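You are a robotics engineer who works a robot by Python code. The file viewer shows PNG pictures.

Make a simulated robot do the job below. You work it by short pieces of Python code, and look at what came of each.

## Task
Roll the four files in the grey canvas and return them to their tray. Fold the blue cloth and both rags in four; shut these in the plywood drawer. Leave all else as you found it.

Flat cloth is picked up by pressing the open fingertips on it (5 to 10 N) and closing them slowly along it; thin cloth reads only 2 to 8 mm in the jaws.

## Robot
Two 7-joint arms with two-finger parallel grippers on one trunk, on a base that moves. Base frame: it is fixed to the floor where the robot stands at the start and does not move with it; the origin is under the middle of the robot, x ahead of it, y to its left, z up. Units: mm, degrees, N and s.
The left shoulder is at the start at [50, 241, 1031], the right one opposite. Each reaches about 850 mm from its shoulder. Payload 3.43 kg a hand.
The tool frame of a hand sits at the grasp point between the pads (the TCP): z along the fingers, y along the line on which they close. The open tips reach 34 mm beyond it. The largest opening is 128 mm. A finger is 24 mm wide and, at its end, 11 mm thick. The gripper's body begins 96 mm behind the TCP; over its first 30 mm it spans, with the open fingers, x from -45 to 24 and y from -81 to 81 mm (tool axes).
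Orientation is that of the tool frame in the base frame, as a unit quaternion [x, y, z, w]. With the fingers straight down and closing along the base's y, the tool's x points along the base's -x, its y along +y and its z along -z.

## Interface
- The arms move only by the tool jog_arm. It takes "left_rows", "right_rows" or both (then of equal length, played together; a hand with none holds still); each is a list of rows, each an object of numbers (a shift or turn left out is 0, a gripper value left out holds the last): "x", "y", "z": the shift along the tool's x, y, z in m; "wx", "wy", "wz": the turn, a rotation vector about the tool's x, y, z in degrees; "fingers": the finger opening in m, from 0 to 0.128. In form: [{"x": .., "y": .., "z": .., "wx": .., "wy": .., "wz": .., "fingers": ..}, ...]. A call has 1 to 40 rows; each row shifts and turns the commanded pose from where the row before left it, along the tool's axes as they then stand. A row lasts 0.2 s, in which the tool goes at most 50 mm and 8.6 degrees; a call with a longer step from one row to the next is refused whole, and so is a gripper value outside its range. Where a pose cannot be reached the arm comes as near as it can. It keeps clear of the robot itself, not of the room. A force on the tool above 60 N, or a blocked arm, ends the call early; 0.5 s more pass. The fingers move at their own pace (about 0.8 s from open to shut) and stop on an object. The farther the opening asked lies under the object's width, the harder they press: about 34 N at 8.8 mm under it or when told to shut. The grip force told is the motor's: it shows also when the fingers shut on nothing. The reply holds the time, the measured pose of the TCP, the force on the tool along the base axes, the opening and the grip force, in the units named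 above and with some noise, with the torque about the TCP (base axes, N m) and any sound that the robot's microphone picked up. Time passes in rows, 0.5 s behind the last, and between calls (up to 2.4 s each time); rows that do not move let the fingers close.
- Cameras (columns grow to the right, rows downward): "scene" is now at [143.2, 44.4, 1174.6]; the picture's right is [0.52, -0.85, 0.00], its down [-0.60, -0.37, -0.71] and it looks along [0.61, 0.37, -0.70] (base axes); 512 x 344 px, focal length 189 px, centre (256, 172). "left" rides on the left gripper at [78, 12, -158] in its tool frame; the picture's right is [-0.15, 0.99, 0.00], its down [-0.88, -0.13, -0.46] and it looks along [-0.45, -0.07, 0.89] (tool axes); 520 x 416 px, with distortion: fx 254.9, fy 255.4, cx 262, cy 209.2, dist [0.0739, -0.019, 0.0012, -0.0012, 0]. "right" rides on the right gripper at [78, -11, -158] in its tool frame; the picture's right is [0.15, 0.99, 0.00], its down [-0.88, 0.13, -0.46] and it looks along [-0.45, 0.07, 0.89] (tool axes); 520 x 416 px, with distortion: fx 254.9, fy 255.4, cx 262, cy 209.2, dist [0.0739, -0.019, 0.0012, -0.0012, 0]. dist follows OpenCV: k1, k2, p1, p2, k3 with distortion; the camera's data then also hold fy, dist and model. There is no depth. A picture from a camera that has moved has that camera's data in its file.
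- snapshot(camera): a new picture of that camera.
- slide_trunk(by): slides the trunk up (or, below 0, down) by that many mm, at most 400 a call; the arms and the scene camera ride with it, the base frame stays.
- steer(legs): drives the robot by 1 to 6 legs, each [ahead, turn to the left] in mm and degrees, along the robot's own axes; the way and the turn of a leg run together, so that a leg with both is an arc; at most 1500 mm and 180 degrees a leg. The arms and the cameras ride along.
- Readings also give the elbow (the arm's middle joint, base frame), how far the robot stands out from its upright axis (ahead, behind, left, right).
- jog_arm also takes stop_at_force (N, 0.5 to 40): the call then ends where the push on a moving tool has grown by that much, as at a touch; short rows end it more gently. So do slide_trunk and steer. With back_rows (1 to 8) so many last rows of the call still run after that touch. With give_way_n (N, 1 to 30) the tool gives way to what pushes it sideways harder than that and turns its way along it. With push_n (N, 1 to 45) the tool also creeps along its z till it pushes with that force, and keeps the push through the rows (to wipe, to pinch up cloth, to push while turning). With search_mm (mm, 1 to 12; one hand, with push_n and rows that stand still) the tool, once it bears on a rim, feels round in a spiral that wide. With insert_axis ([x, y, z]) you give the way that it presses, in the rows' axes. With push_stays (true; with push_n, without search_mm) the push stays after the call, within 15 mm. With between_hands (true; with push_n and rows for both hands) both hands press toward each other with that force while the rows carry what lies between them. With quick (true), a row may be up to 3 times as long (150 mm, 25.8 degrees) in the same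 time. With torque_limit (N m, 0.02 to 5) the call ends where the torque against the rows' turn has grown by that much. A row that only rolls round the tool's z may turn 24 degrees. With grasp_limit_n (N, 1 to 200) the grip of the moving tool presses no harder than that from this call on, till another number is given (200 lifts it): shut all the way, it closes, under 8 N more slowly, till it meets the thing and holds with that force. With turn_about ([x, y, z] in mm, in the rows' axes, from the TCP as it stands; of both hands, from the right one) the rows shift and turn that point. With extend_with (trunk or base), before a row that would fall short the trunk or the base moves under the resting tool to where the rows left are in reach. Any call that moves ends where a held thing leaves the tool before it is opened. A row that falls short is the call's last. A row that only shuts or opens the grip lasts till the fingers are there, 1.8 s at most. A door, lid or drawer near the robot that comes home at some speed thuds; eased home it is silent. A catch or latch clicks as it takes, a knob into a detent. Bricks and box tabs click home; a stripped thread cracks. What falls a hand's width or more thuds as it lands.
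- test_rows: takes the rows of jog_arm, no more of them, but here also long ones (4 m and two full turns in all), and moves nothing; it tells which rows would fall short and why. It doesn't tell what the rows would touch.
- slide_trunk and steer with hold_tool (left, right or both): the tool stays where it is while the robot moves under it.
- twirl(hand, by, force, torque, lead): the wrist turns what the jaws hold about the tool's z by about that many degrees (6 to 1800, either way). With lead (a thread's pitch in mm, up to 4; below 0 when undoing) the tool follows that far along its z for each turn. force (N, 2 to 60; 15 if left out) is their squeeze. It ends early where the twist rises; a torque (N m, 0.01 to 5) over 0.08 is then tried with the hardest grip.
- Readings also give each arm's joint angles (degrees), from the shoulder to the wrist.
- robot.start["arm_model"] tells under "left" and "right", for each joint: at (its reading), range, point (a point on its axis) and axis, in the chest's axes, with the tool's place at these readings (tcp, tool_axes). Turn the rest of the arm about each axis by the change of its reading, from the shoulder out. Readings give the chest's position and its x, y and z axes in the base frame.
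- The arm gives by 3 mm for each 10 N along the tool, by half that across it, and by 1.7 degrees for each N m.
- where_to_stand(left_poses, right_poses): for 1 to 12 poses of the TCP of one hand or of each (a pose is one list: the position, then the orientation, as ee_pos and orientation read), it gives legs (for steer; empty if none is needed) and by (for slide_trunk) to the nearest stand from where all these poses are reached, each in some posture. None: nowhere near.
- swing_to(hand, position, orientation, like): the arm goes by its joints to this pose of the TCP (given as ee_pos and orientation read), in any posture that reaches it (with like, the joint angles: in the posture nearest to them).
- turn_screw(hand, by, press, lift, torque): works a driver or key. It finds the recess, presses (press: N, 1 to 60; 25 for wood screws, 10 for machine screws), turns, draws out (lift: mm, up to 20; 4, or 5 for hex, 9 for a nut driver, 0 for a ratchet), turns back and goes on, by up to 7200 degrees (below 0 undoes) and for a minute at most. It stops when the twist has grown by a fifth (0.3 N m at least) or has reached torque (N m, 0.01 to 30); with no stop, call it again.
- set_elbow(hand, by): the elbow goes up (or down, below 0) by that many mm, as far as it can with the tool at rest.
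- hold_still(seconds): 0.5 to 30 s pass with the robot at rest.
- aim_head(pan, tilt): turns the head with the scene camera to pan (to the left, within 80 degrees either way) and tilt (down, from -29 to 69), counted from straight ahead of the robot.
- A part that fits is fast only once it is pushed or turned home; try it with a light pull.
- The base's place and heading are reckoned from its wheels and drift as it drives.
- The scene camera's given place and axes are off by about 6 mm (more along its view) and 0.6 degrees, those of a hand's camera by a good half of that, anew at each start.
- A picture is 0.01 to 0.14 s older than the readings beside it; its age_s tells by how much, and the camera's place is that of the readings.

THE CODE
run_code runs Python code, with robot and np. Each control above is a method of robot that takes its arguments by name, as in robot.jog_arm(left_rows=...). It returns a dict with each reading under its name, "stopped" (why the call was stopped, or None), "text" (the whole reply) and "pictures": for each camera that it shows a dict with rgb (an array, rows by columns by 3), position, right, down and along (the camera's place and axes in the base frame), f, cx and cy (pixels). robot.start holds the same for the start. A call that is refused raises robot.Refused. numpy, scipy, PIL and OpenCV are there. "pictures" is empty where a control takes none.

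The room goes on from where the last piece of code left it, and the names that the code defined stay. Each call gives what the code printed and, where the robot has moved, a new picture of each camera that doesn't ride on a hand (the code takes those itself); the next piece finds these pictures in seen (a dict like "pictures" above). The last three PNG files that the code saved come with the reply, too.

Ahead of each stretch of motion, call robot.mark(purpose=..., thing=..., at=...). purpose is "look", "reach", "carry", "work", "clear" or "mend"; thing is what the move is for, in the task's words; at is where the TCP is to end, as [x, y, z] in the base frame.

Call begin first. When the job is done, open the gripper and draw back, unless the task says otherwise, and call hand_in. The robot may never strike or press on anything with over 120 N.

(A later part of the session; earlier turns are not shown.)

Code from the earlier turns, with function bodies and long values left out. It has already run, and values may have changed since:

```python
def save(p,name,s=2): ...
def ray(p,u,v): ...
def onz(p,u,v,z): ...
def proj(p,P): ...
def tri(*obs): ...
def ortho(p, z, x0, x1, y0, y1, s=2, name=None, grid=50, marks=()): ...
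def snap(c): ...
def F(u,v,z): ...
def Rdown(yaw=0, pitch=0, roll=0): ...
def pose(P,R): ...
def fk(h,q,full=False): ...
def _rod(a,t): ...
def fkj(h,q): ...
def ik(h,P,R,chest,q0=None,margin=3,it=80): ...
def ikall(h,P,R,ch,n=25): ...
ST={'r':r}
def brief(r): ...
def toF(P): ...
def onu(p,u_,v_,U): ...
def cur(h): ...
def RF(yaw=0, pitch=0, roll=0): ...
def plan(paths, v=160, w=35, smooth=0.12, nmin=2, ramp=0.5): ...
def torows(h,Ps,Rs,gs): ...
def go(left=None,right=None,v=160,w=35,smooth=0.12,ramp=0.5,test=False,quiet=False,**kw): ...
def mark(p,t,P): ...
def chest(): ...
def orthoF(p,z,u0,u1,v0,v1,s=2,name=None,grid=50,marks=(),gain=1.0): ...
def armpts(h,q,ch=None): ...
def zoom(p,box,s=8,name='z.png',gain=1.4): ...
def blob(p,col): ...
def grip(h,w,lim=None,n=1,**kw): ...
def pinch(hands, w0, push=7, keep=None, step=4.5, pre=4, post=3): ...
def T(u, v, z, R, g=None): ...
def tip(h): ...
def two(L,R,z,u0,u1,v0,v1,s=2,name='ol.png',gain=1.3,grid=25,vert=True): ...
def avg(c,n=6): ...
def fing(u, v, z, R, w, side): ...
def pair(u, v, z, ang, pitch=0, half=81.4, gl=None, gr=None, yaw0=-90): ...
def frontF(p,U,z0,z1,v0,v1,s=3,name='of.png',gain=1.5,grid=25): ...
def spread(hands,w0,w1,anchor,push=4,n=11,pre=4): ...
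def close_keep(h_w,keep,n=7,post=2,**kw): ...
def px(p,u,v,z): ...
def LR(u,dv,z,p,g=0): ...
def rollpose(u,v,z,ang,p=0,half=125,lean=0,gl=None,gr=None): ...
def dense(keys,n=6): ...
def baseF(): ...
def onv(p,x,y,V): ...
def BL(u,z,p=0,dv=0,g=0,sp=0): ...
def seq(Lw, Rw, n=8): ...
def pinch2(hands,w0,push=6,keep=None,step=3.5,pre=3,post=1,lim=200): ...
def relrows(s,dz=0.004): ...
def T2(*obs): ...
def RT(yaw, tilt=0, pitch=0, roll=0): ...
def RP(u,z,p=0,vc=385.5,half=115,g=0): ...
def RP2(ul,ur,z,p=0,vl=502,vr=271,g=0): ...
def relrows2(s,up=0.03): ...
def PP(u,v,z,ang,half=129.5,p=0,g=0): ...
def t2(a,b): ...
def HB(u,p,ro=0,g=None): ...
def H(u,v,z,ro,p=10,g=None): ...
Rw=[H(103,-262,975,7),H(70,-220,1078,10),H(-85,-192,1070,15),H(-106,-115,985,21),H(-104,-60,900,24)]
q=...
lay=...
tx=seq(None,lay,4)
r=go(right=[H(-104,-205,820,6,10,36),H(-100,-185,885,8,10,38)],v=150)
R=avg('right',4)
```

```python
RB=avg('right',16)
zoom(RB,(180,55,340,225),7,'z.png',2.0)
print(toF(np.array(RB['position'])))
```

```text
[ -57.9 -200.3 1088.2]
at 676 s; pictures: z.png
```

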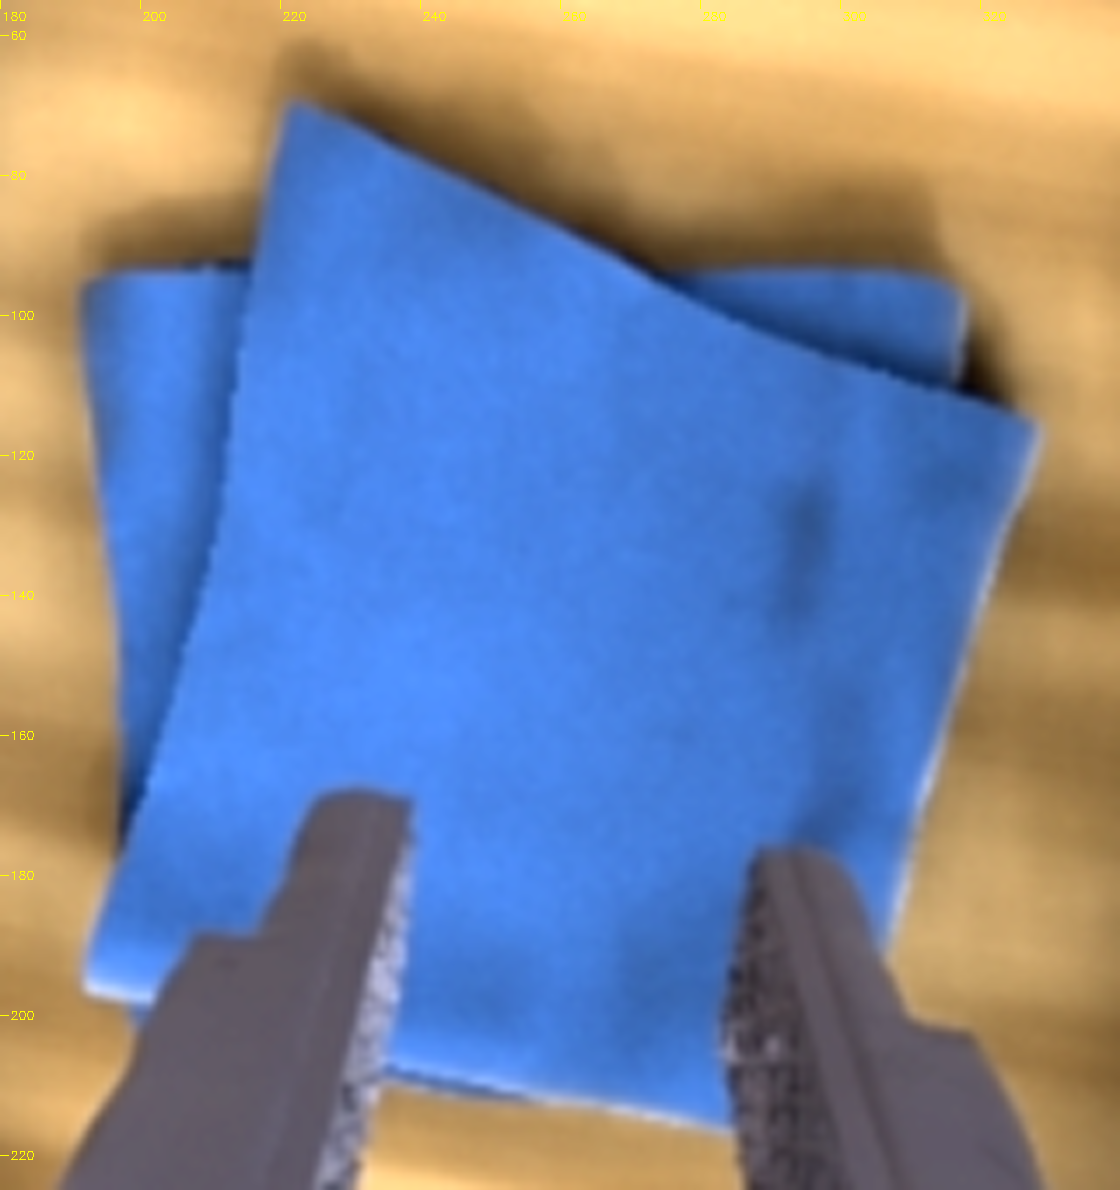

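```python
Rs=RF(-180,22,10)
Rw=[H(-75,-165,800,9,18,10),T(-38,-146,738,Rs,4)]
tx=seq(None,Rw+[T(-42,-115,720,Rs,4)],4); print(tx)
def rowsF(Rq,dF):
    d=Rq.inv().apply(F(*dF)-F(0,0,0))/1000; return {'x':float(d[0]),'y':float(d[1]),'z':float(d[2])}
if tx.startswith('every'):
    mark('work','blue cloth: smooth the top layer',F(-54,-122,754))
    r=go(right=Rw,v=130,quiet=True); print(tip('right'),r['right_wrist_force'])
    r=robot.jog_arm(right_rows=[{'x':0.}]*6,push_n=4); brief(r); print(tip('right'))
    R=avg('right',4); save(R,'r.png',2)
```

```text
every row is in reach
[ -37.9 -145.9  737.3] [-2.4, 0.8, 1.9]
t 679.6 stopped None base [139.3, 733.7, 12.3] chest z 1224.9
  left F [  92.3  634.9 1054.1] f [ 0.1 -1.8 -1. ] w 35.0 g 0.0 q [ 117   66 -108  125  100  -88   58]
  right F [ -49.6 -151.1  766.4] f [ 1.2  0.  -0.2] w 4.5 g 0.1 q [  52  103 -115  104  -41    9  -54]
  >> ["right joints allow a turn about the tool's z of: [320.0, -140.0]", 'stops so far: 3']
[ -37.  -145.2  735.4]
at 680 s; pictures: scene, r.png
```

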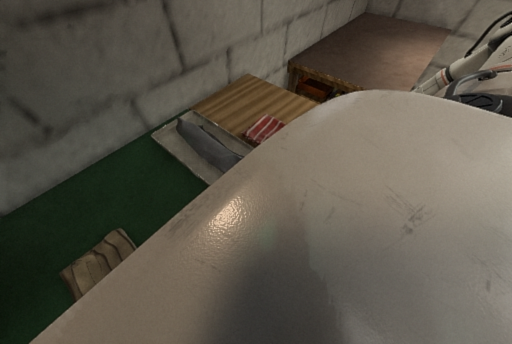

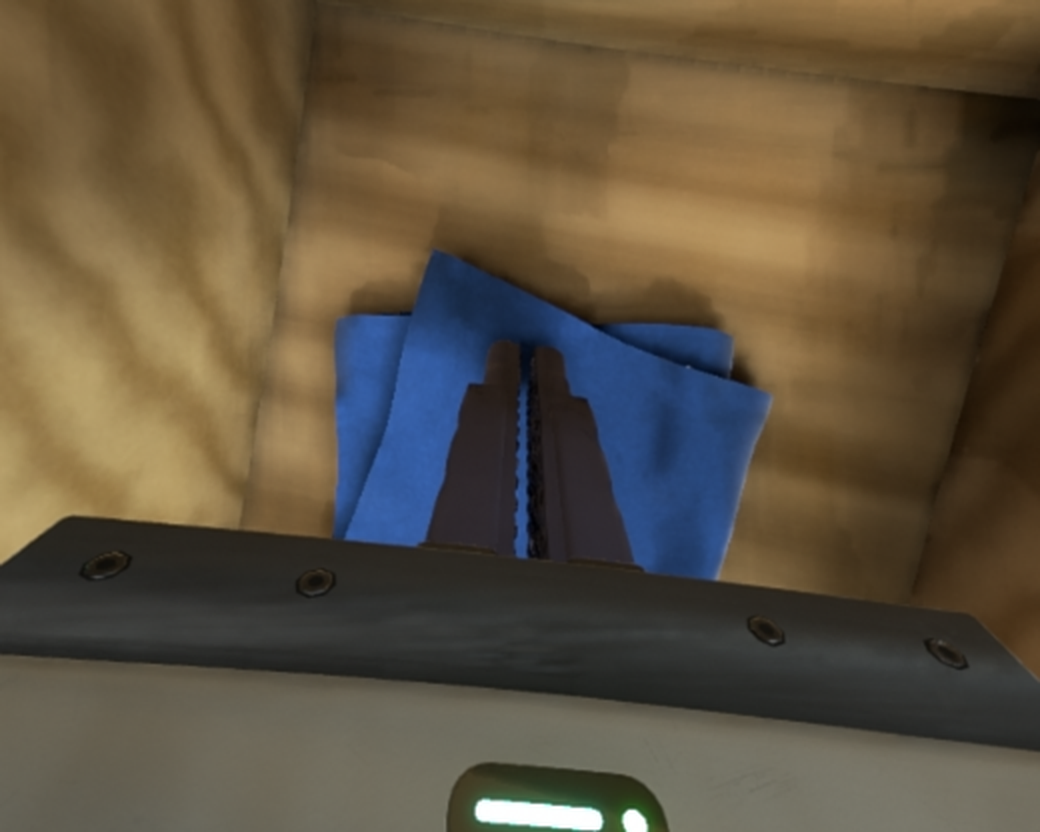

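```python
Rc=cur('right')[1]
st=rowsF(Rc,(-10/6,24/6,0))
r=robot.jog_arm(right_rows=[{'z':0.003},{'z':0.003},{'z':0.001}]+[{'x':0.}]*3+[st]*6+[{'x':0.}],push_n=5); brief(r); print(tip('right'))
R=avg('right',6); save(R,'r.png',2); orthoF(R,722,-200,40,-300,-20,s=3,name='ol.png',grid=25,gain=1.5)
```

```text
t 682.5 stopped None base [139.3, 733.7, 12.3] chest z 1224.9
  left F [  92.2  634.9 1054.1] f [ 0.1 -1.9 -0.9] w 35.0 g 0.0 q [ 117   66 -108  125  100  -88   58]
  right F [ -54.4 -125.5  754. ] f [ 0.7 -1.   2.7] w 3.8 g 0.0 q [  46  100 -114  107  -42    2  -52]
  >> ["right joints allow a turn about the tool's z of: [340.0, -160.0]", 'stops so far: 3']
[ -41.8 -119.7  722.9]
at 683 s; pictures: scene, r.png, ol.png
```

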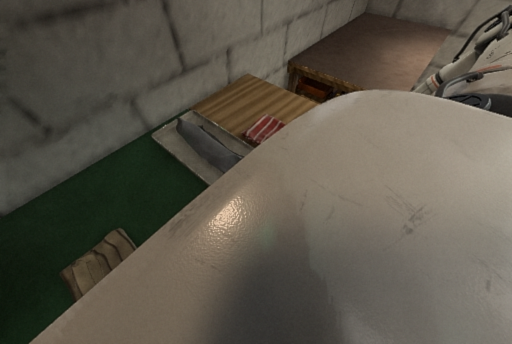

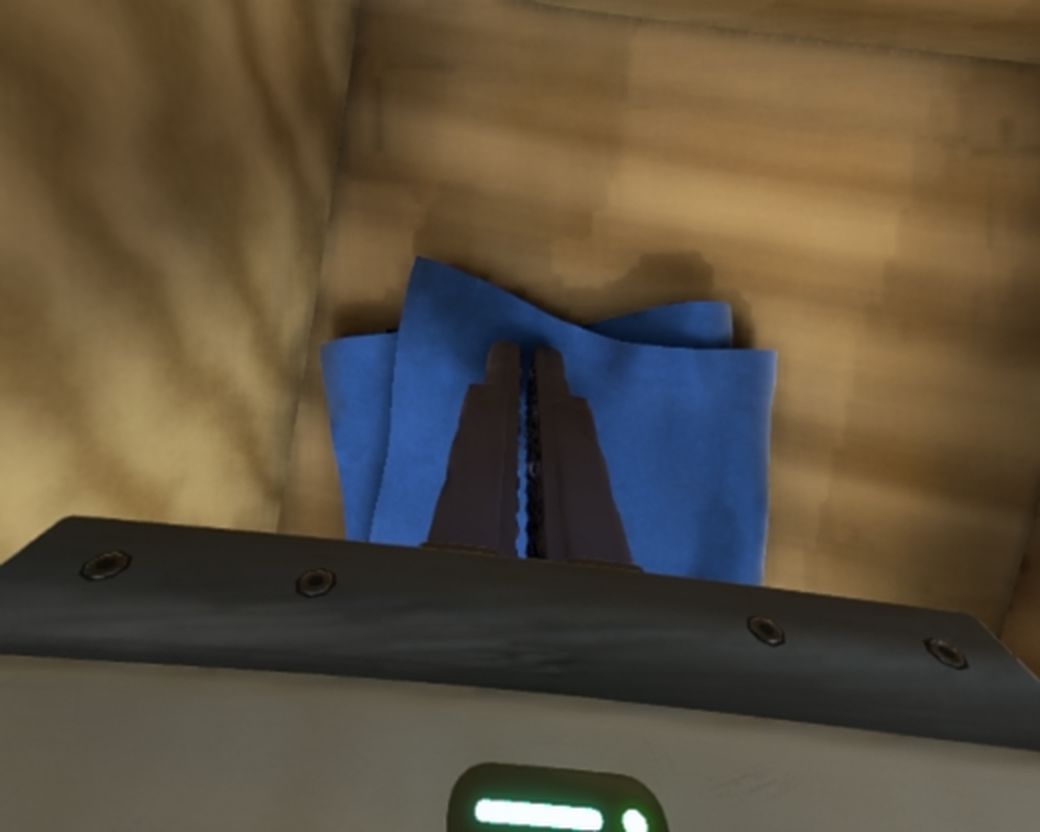

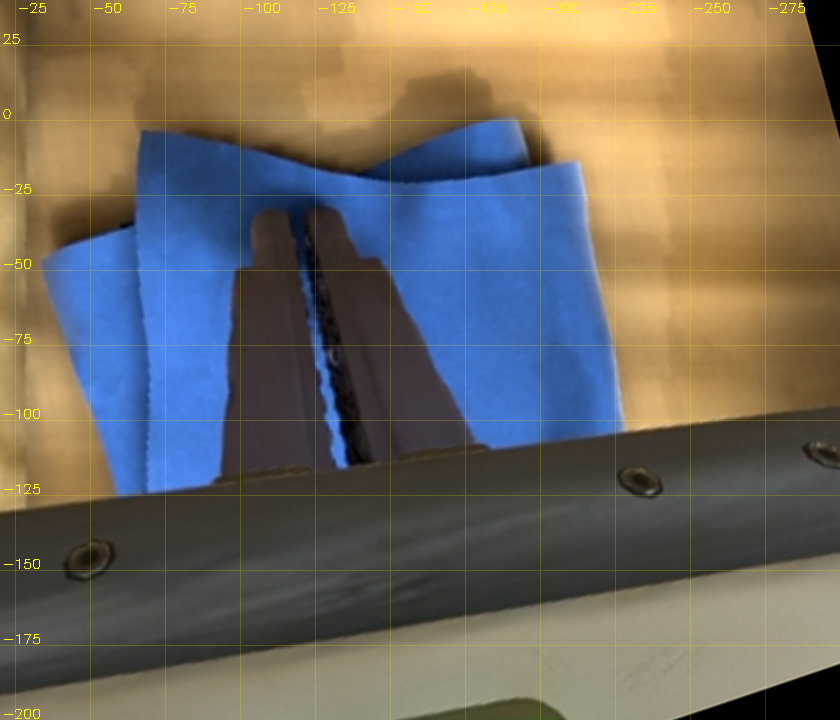

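```python
mark('reach','red rag',F(99,-128,938))
Rw=[T(-50,-123,745,Rs,10),H(-85,-150,830,9,16,24),H(-90,-160,900,8,11,34)]
print(seq(None,Rw+[H(-20,-150,955,6,10,38),H(95,-130,945,5,10,38)],4))
r=go(right=Rw,v=160)
R=avg('right',6); RB=R; orthoF(R,722,-260,40,-330,0,s=3,name='o1.png',grid=25,gain=1.5)
r=go(right=[H(-20,-150,955,6,10,38),H(95,-130,945,5,10,38)],v=170)
R=avg('right',6); save(R,'r.png',2); orthoF(R,906,0,220,-200,40,s=4,name='ol.png',grid=25,gain=1.4); print(tip('right'),toF(r['right_elbow']))
```

```text
every row is in reach
t 684.8 stopped None base [139.3, 733.7, 12.3] chest z 1224.9
  left F [  92.5  634.9 1054. ] f [ 0.4 -1.5 -1.1] w 35.0 g 0.2 q [ 117   66 -108  125  100  -88   58]
  right F [ -96.3 -165.6  932.1] f [-0.6  2.4 -0.4] w 33.9 g 0.1 q [ 26 132 -80 120 -45  30 -39]
  >> ["right joints allow a turn about the tool's z of: [300.0, -150.0]", 'stops so far: 3']
t 687.0 stopped None base [139.3, 733.7, 12.3] chest z 1224.9
  left F [  92.3  634.9 1054.1] f [ 0.2 -1.3 -0.8] w 35.0 g 0.0 q [ 117   66 -108  125  100  -88   58]
  right F [  88.2 -133.4  978.8] f [-0.1  1.3  0.7] w 38.1 g 0.1 q [ -9 128 -28 108 -48  39  -8]
  >> ["right joints allow a turn about the tool's z of: [220.0, -180.0]", 'stops so far: 3']
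[  94.1 -130.5  945.4] [-183.4 -130.5 1402. ]
at 687 s; pictures: scene, o1.png, r.png, ol.png
```

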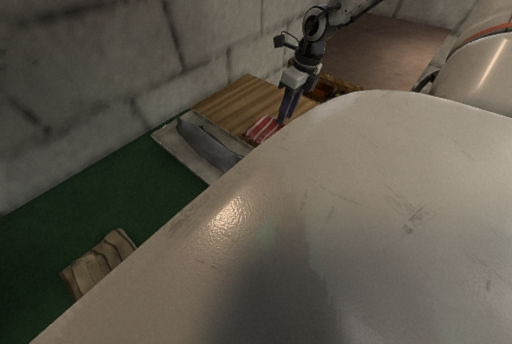

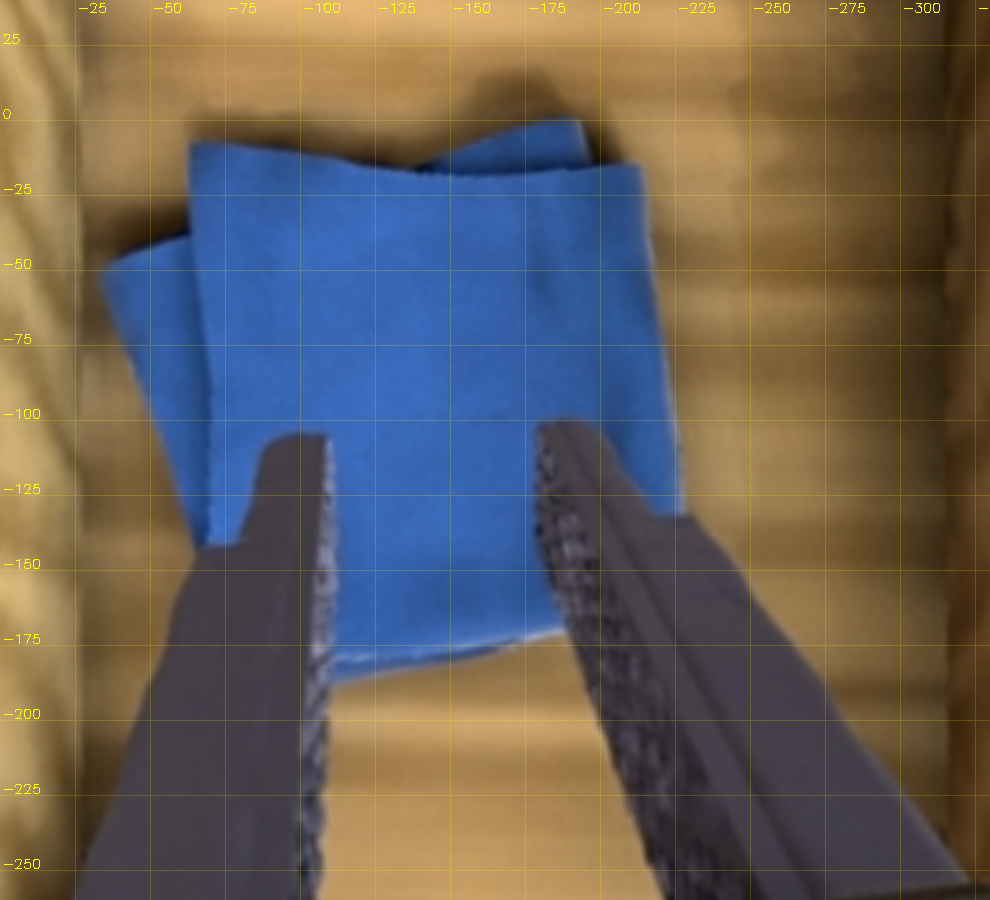

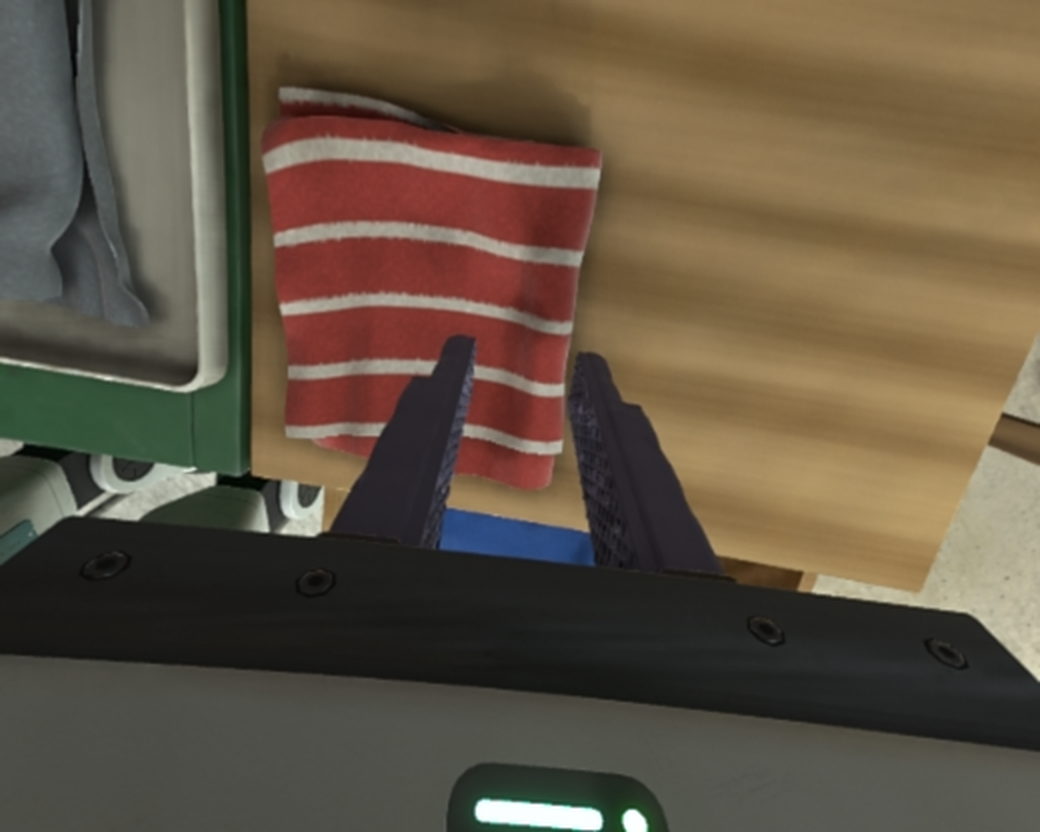

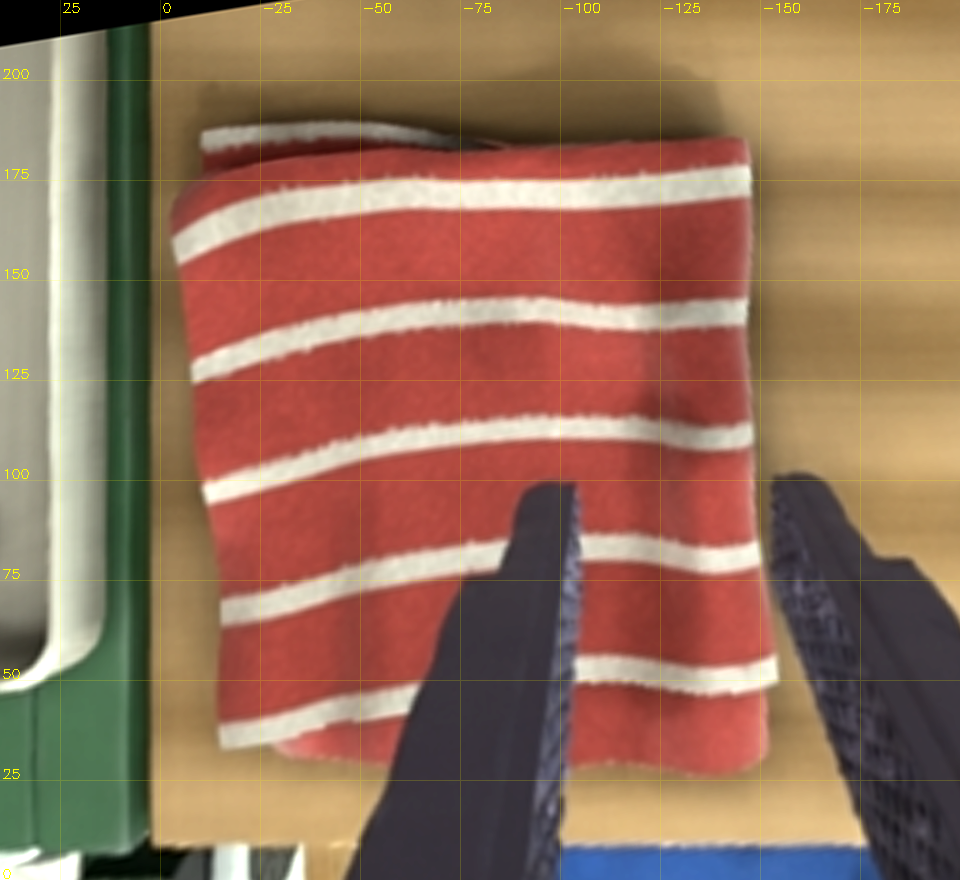

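```python
Rg=RF(-180,4,5)
r=go(right=[T(105,-134,920,Rg,38),T(106,-134,905,Rg,38)],v=70,quiet=True)
print(tip('right'),r['right_wrist_force'])
r=close_keep({'right':38},{'right':-1},grasp_limit_n=200)
R=avg('right',3); save(R,'r.png',2); print(tip('right'))
Rw=[H(105,-92,960,7,4),H(85,-85,1045,11,4),H(-70,-125,1050,16,4),H(-205,-115,975,21,4),H(-232,-60,880,25,4),H(-234,-44,858,26,4)]
lay=[H(-234,-44,840,26,4),H(-234,-72,828,24,4),H(-234,-108,808,21,4),H(-234,-148,770,16,4),H(-234,-180,738,12,4),H(-234,-193,725,10,4)]
print(seq(None,Rw+lay,3))
q=np.array(ST['r']['right_joint angles'])
for w_ in Rw+lay:
    q,e=ik('right',w_[0],w_[1],chest(),q); print(q.round(),round(e,1),armpts('right',q)[1:])
```

```text
[ 107.1 -133.4  904.6] [-0.6, 1.8, 1.3]
t 691.0 stopped None base [139.3, 733.7, 12.3] chest z 1224.9
  left F [  92.1  635.1 1054. ] f [ 0.5 -1.5 -0.9] w 35.0 g 0.0 q [ 117   66 -108  125  100  -88   58]
  right F [ 105.6 -119.5  943.2] f [0.6 0.1 5.9] w 7.3 g 10.6 q [-25 127 -15 102 -48  41  -3]
  >> ["right joints allow a turn about the tool's z of: [210.0, -180.0]", 'stops so far: 3']
[ 108.1 -116.7  909.4]
right hand would fall short: row 12, 13 (row 12: joint 2 at its end (1 is at the shoulder); short by 13.0 mm and 0.0 degrees; another posture of the arm reaches the last pose; with extend_with the robot looks for a place from which the rows are in reach)
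[-16. 130. -16. 106. -45.  47.  -3.] 0.1 (array([-156.2, -121.5, 1405.4]), array([  86.1, -124.8, 1227.3]))
[ -0. 132. -20. 105. -38.  62.  -7.] 0.0 (array([-210. , -116. , 1425.7]), array([  66.5, -136.4, 1309.4]))
[ 35. 140. -57. 115. -39.  69. -26.] 0.0 (array([-348.5,  -94.1, 1416.3]), array([ -88.1, -199.4, 1308.9]))
[ 90. 144. -90. 119. -69.  98. -24.] 14.0 (array([-468.4,  -79.5, 1225.8]), array([-203.3, -221.4, 1224.8]))
[  62.  144. -111.  126.  -62.   56.  -41.] 0.1 (array([-444.1,  -78.3, 1331.8]), array([-248.9, -174.1, 1124.1]))
[  63.  142. -116.  127.  -65.   52.  -40.] 0.0 (array([-439.8,  -87.8, 1321.9]), array([-250.9, -162.3, 1100.1]))
[  65.  139. -120.  125.  -66.   49.  -40.] 0.0 (array([-434.2,  -97.7, 1311.6]), array([-250.9, -162.3, 1082.1]))
[  66.  137. -121.  120.  -66.   49.  -42.] 0.0 (array([-430. , -104.6, 1303.2]), array([-251.2, -181.7, 1074.1]))
[  68.  134. -122.  114.  -67.   48.  -43.] 0.0 (array([-422.3, -115.2, 1290.3]), array([-251.6, -204.7, 1059.5]))
[  72.  129. -128.  107.  -70.   43.  -43.] 0.1 (array([-407.3, -131.2, 1269.9]), array([-252. , -222.3, 1029. ]))
[  76.  125. -134.  100.  -71.   38.  -44.] 0.1 (array([-392.6, -143.5, 1250.9]), array([-252.3, -236. , 1001.5]))
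[  78.  123. -137.   98.  -72.   35.  -44.] 0.0 (array([-385.9, -148.1, 1243.7]), array([-252.5, -239.8,  990.3]))
at 691 s; pictures: scene, r.png
```

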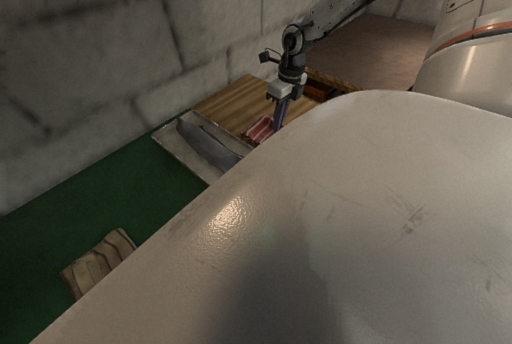

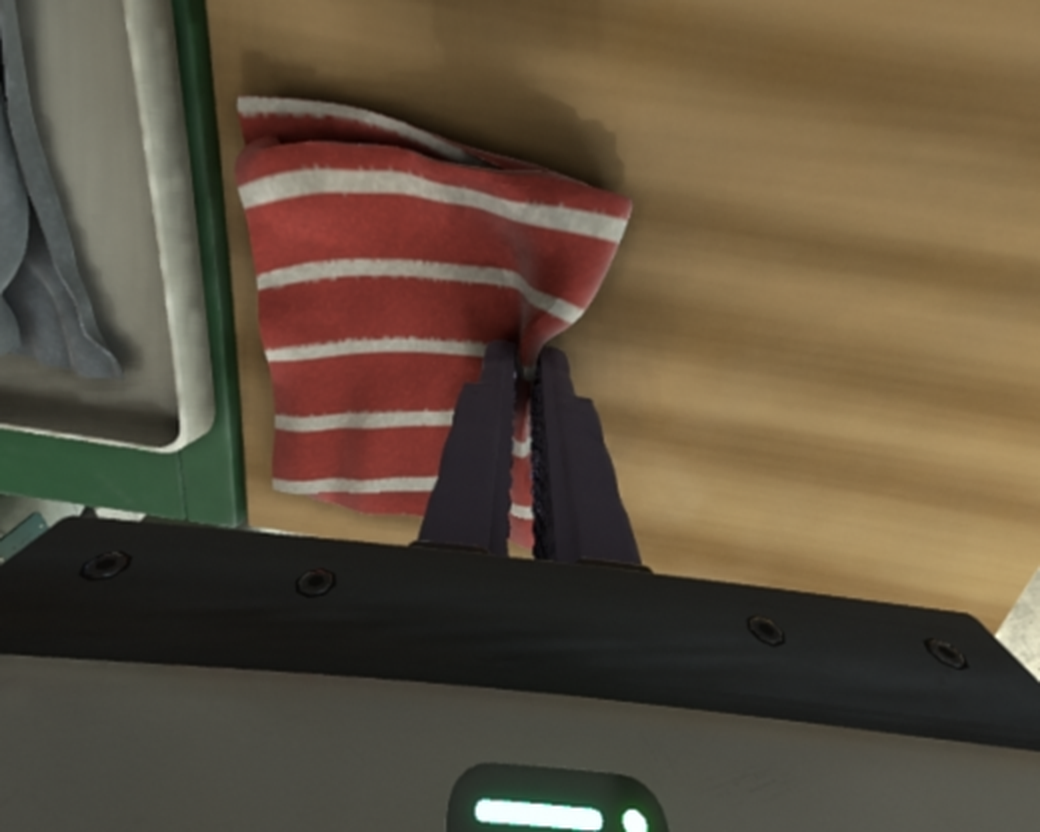

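```python
Rw=[H(106,-95,955,7,4),H(88,-90,1035,11,4),H(-70,-130,1035,16,4),H(-135,-130,950,20,4),H(-205,-95,880,24,4),H(-233,-48,850,26,4)]
lay=[H(-234,-44,828,26,4),H(-234,-72,815,24,4),H(-234,-105,797,21,4),H(-234,-142,762,17,4),H(-234,-170,735,13,4),H(-234,-182,724,12,4)]
tx=seq(None,Rw+lay,3); print(tx)
if tx.startswith('every'):
    mark('carry','red rag',F(-236,-189,757))
    r=grip('right',0,lim=30)
    if r['right_grip_force']>20 and r['right_gripper_width']>3:
        r=go(right=Rw,v=150)
        R=avg('right',4); save(R,'r.png',2); print(tip('right'),toF(r['right_elbow']))
```

```text
every row is in reach
t 691.5 stopped None base [139.3, 733.8, 12.3] chest z 1225.0
  left F [  92.   635.8 1053.9] f [ 0.4 -1.3 -0.7] w 35.0 g 0.0 q [ 117   66 -108  125  100  -88   58]
  right F [ 106.5 -117.5  944.5] f [0.3 2.4 9.1] w 5.6 g 29.1 q [-25 127 -15 102 -48  41  -4]
  >> ["right joints allow a turn about the tool's z of: [210.0, -180.0]", 'stops so far: 3']
t 696.5 stopped None base [139.3, 733.7, 12.3] chest z 1224.9
  left F [  92.5  634.8 1054.1] f [ 0.1 -1.1 -0.2] w 35.0 g 0.0 q [ 117   66 -108  125  100  -88   58]
  right F [-236.5  -64.7  877.8] f [1.6 1.9 0.1] w 5.2 g 27.7 q [  43  132 -113  125  -47   37  -54]
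  >> ["right joints allow a turn about the tool's z of: [320.0, -130.0]", 'stops so far: 3']
  ! right off by [-1.  -2.1 -2.7]
[-234.6  -49.9  847.3] [-367.7 -122.  1363. ]
at 697 s; pictures: scene, r.png
```

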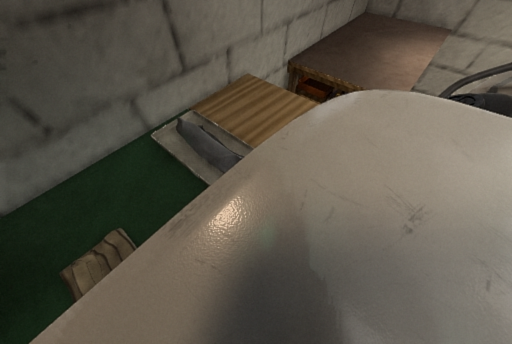

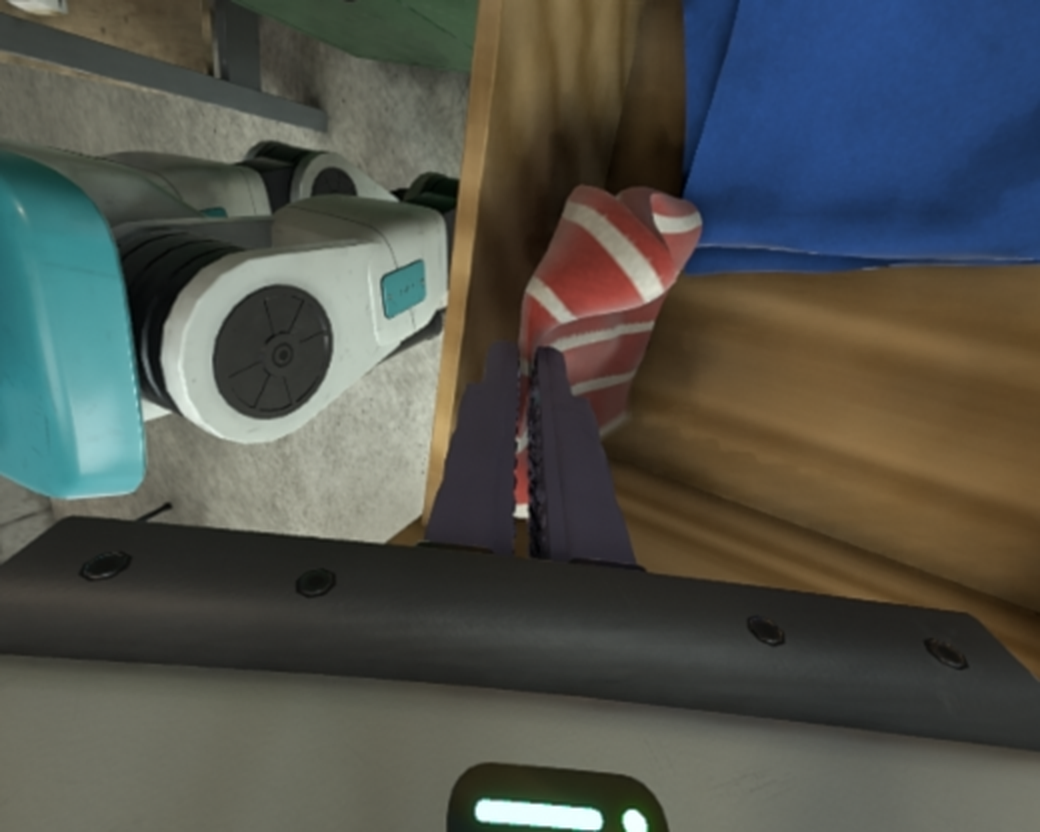

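```python
lay=[H(-235,-46,832,26,4),H(-235,-72,818,24,4),H(-235,-105,798,21,4),H(-235,-143,762,17,4),H(-235,-172,735,13,4),H(-235,-184,724,12,4)]
r=go(right=lay,v=85,smooth=0.08)
R=avg('right',5); save(R,'r.png',2); orthoF(R,720,-340,-90,-300,0,s=3,name='ol.png',grid=25,gain=1.6); print(tip('right'),toF(r['right_elbow']))
```

```text
t 700.8 stopped None base [139.3, 733.7, 12.3] chest z 1224.9
  left F [  92.4  634.9 1054.1] f [ 0.2 -1.2 -0.3] w 35.0 g 0.0 q [ 117   66 -108  125  100  -88   58]
  right F [-238.5 -191.4  756.7] f [-1.5  1.4  1.4] w 5.2 g 28.2 q [  58  113 -133   97  -42   24  -63]
  >> ["right joints allow a turn about the tool's z of: [310.0, -130.0]", 'stops so far: 3']
[-236.1 -184.1  723.6] [-326.1 -171.7 1270. ]
at 702 s; pictures: scene, r.png, ol.png
```

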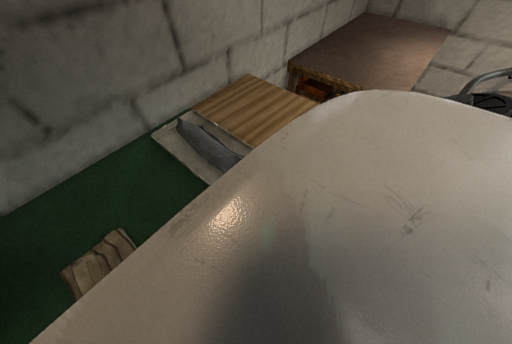

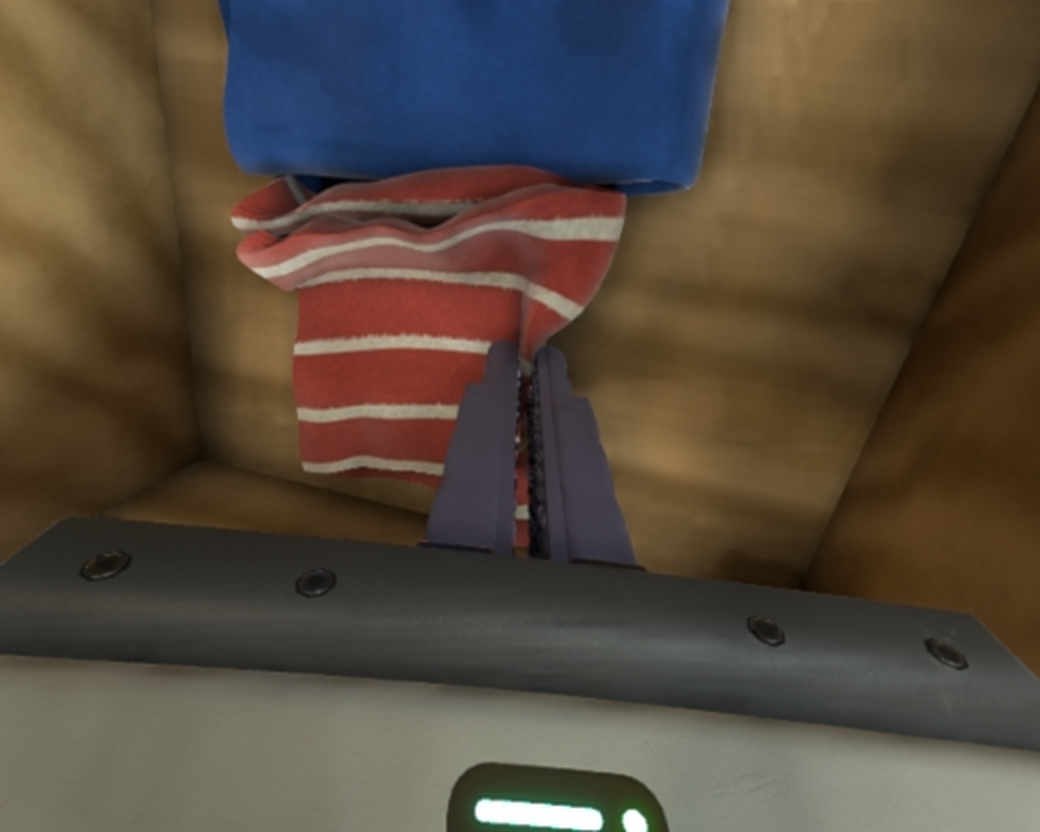

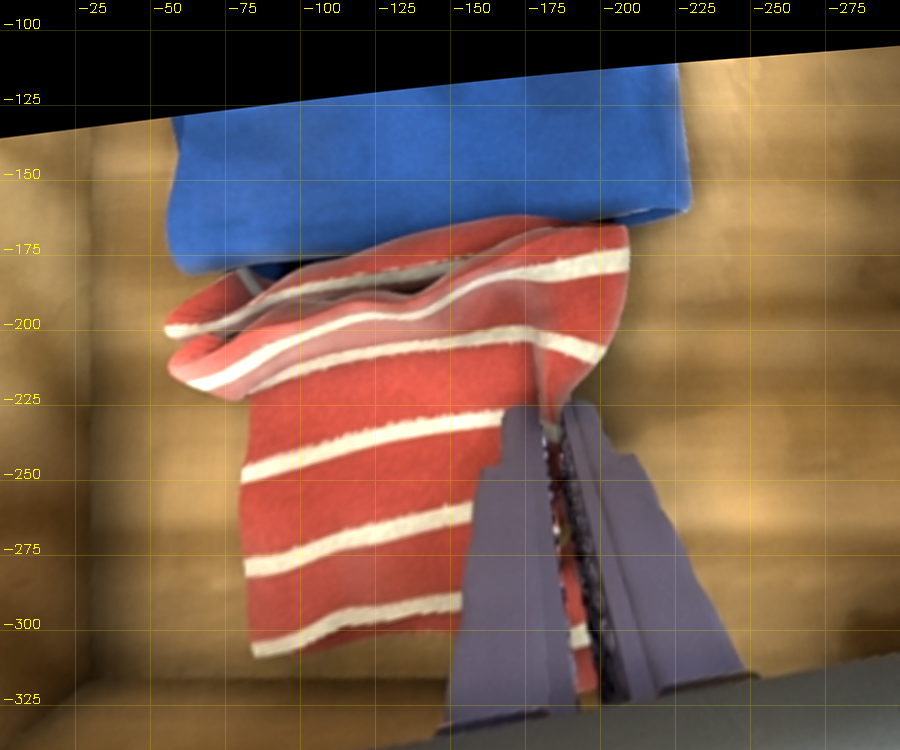

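```python
Rw=[H(-236,-150,778,16,4),H(-230,-115,850,20,4),H(-165,-100,890,22,5),H(-100,-78,872,24,6)]
lay=[H(-99,-76,848,24,6),H(-98,-102,832,22,6),H(-98,-134,811,19,6),H(-98,-170,776,14,6),H(-98,-197,749,10,6),H(-98,-208,739,8,6)]
tx=seq(None,Rw+lay,4); print(tx)
if tx.startswith('every'):
    mark('mend','red rag',F(-102,-213,772))
    r=go(right=Rw,v=130)
    R=avg('right',4); save(R,'r.png',2); print(tip('right'),toF(r['right_elbow']))
```

```text
every row is in reach
t 706.5 stopped None base [139.3, 733.7, 12.3] chest z 1224.8
  left F [  92.3  634.9 1054.1] f [ 0.2 -0.7  0.1] w 35.0 g 0.0 q [ 117   66 -108  125  100  -88   58]
  right F [-102.2  -91.3  903.3] f [-0.8  0.4  1. ] w 5.2 g 28.1 q [ 35 123 -85 120 -46  41 -35]
  >> ["right joints allow a turn about the tool's z of: [290.0, -150.0]", 'stops so far: 3']
[-98.9 -77.7 872.3] [-313.7 -151.9 1350. ]
at 707 s; pictures: scene, r.png
```

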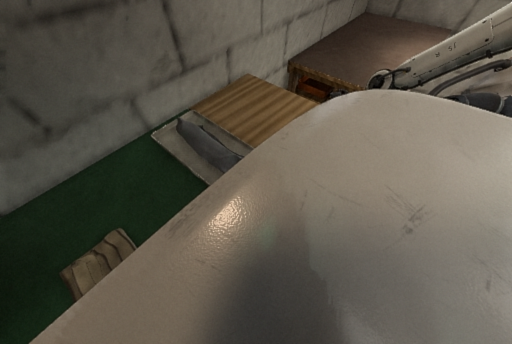

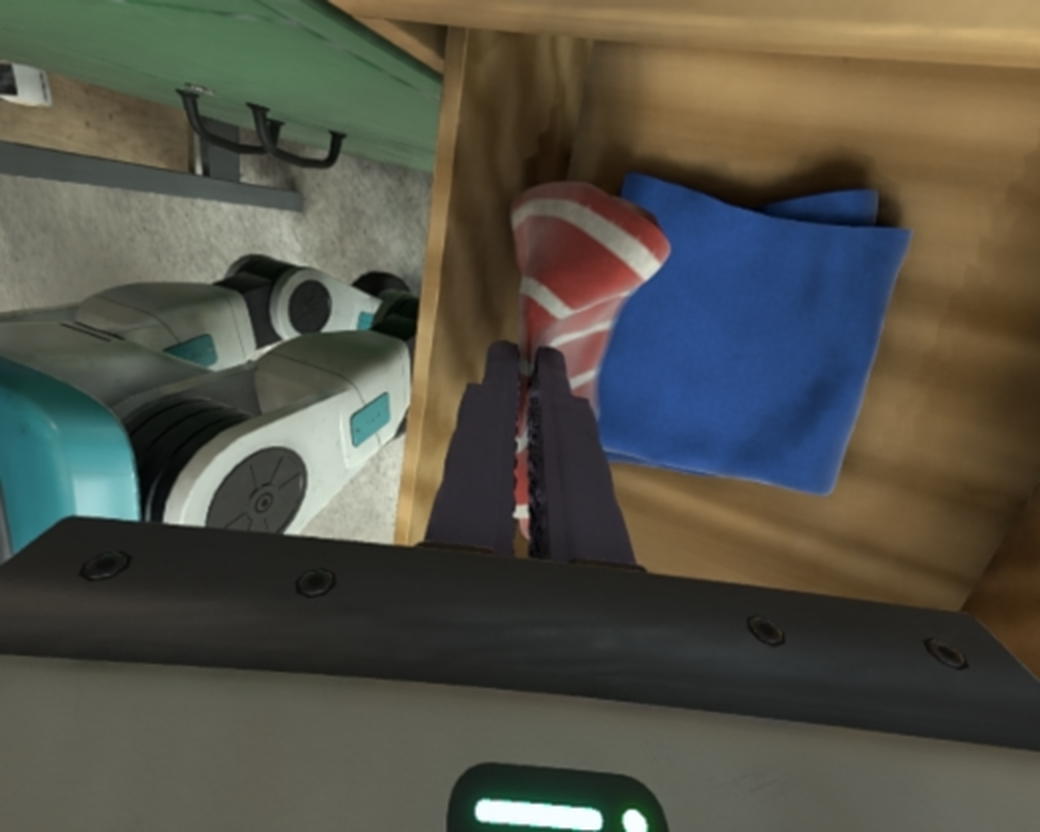

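```python
lay=[H(-98,-81,850,24,6),H(-97,-105,833,22,6),H(-97,-136,811,19,6),H(-97,-171,776,14,6),H(-97,-198,749,10,6),H(-97,-208,740,8,6)]
r=go(right=lay,v=85,smooth=0.08)
R=avg('right',5); save(R,'r.png',2); orthoF(R,733,-220,30,-300,0,s=3,name='ol.png',grid=25,gain=1.5); print(tip('right'),toF(r['right_elbow']))
```

```text
t 710.7 stopped None base [139.3, 733.8, 12.3] chest z 1224.8
  left F [  92.3  635.  1054.1] f [ 0.1 -0.7  0.2] w 35.0 g 0.0 q [ 117   66 -108  125  100  -88   58]
  right F [-101.4 -211.9  772.9] f [-0.7  2.9  1.7] w 5.2 g 28.1 q [ 30 104 -94  96 -52  26 -38]
  >> ["right joints allow a turn about the tool's z of: [300.0, -140.0]", 'stops so far: 3']
[ -97.8 -207.   739.4] [-254.7 -186.9 1270. ]
at 711 s; pictures: scene, r.png, ol.png
```

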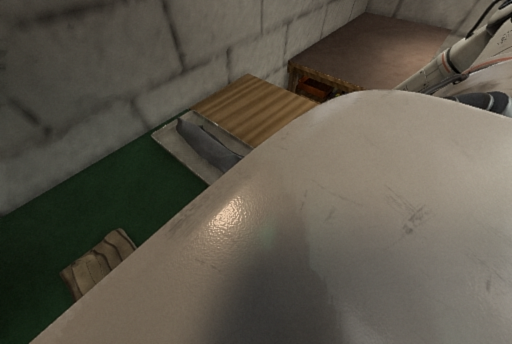

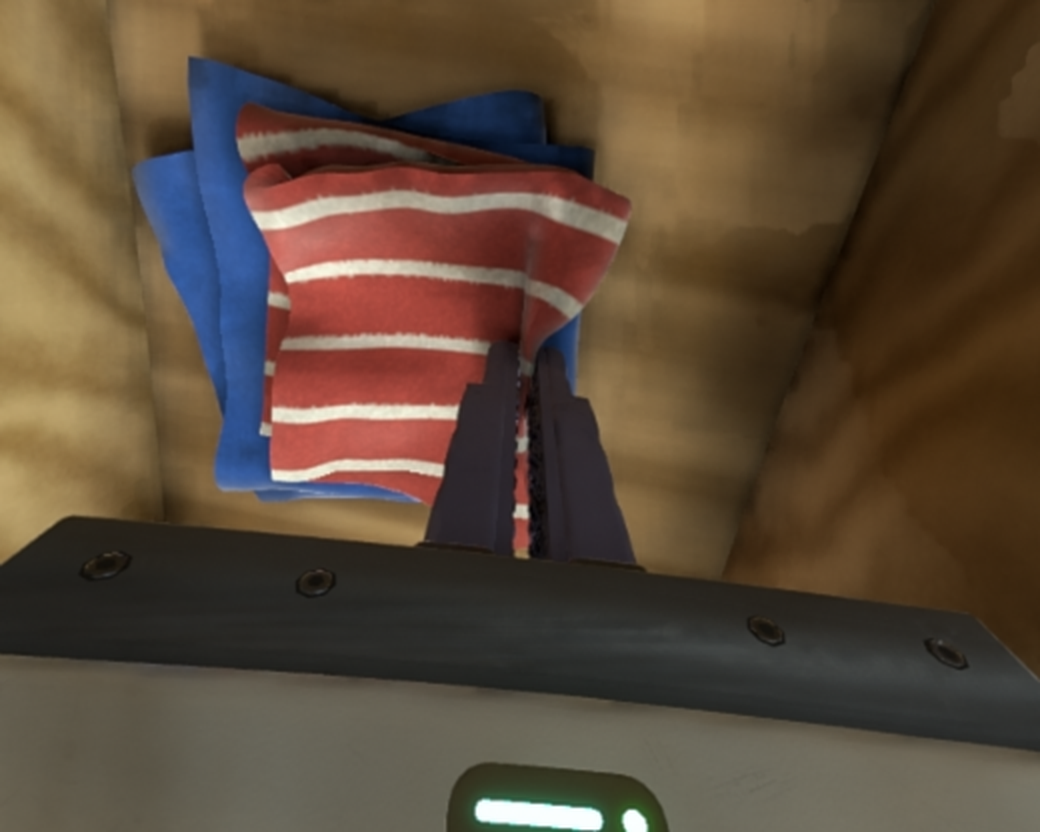

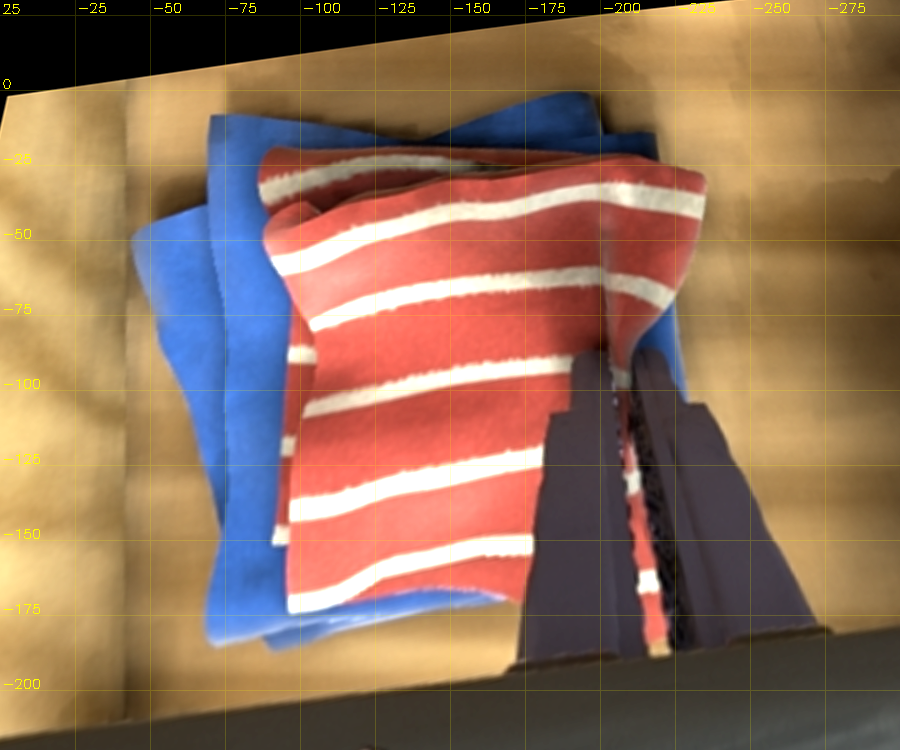

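```python
mark('clear','red rag',F(-105,-190,915))
r=robot.jog_arm(right_rows=[{'y':0.002,'z':0.001,'fingers':0.014},{'y':0.003,'z':0.001,'fingers':0.024},{'y':0.002,'fingers':0.031},{'z':-0.004,'fingers':0.034},{'z':-0.012},{'z':-0.022}],grasp_limit_n=200); ST['r']=r
r=go(right=[H(-104,-208,825,7,7,36),H(-100,-190,880,8,9,38)],v=150)
R=avg('right',8); RB=R; save(R,'r.png',2); orthoF(R,730,-260,40,-330,0,s=3,name='ol.png',grid=25,gain=1.5); print(tip('right'),toF(r['right_elbow']))
Rw=[H(-40,-160,955,6,8,38),H(110,-50,1000,5,4,38),H(150,150,1005,5,4,38),H(135,330,975,5,4,38),H(122,425,945,5,4,38)]
print(seq(None,Rw,6))
q=np.array(ST['r']['right_joint angles'])
P0,R0_=cur('right')
for w_ in Rw:
    for s in (.25,.5,.75,1):
        q,e=ik('right',P0*(1-s)+w_[0]*s,w_[1],chest(),q)
    P0=w_[0]; print(q.round(),round(e,1),armpts('right',q)[1:])
```

```text
t 714.3 stopped None base [139.3, 733.7, 12.3] chest z 1225.4
  left F [  92.3  634.8 1054.1] f [ 0.8 -1.4  0.3] w 35.0 g 0.1 q [ 117   66 -108  125  100  -88   58]
  right F [-105.7 -195.4  913.3] f [-0.2  0.7  1.4] w 38.1 g 0.1 q [ 34 127 -85 114 -53  36 -36]
  >> ["right joints allow a turn about the tool's z of: [300.0, -150.0]", 'stops so far: 3']
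[-100.4 -190.7  880. ] [-322.4 -139.8 1368. ]
every row is in reach
[ 26. 132. -63. 119. -54.  45. -19.] 0.0 (array([-306.8, -122.6, 1403.9]), array([ -77.4, -188.1, 1220.9]))
[-11. 126.  -5. 111. -56.  57.  14.] 0.1 (array([-173.5, -131.8, 1398.6]), array([  91.1,  -73.4, 1268.4]))
[-37. 144.  31. 114. -56.  52.  46.] 0.1 (array([ -60.5,  -53.3, 1419.7]), array([ 131.1,  126.4, 1273.3]))
[-63. 144.  64. 120. -79.  55.  78.] 55.6 (array([   7.5,  -46.7, 1336.2]), array([  92.6,  227.2, 1246.2]))
[-63. 144.  60. 125. -85.  40.  85.] 126.1 (array([   7.6,  -47.2, 1335.2]), array([  67.7,  225.8, 1224.3]))
at 714 s; pictures: scene, r.png, ol.png
```

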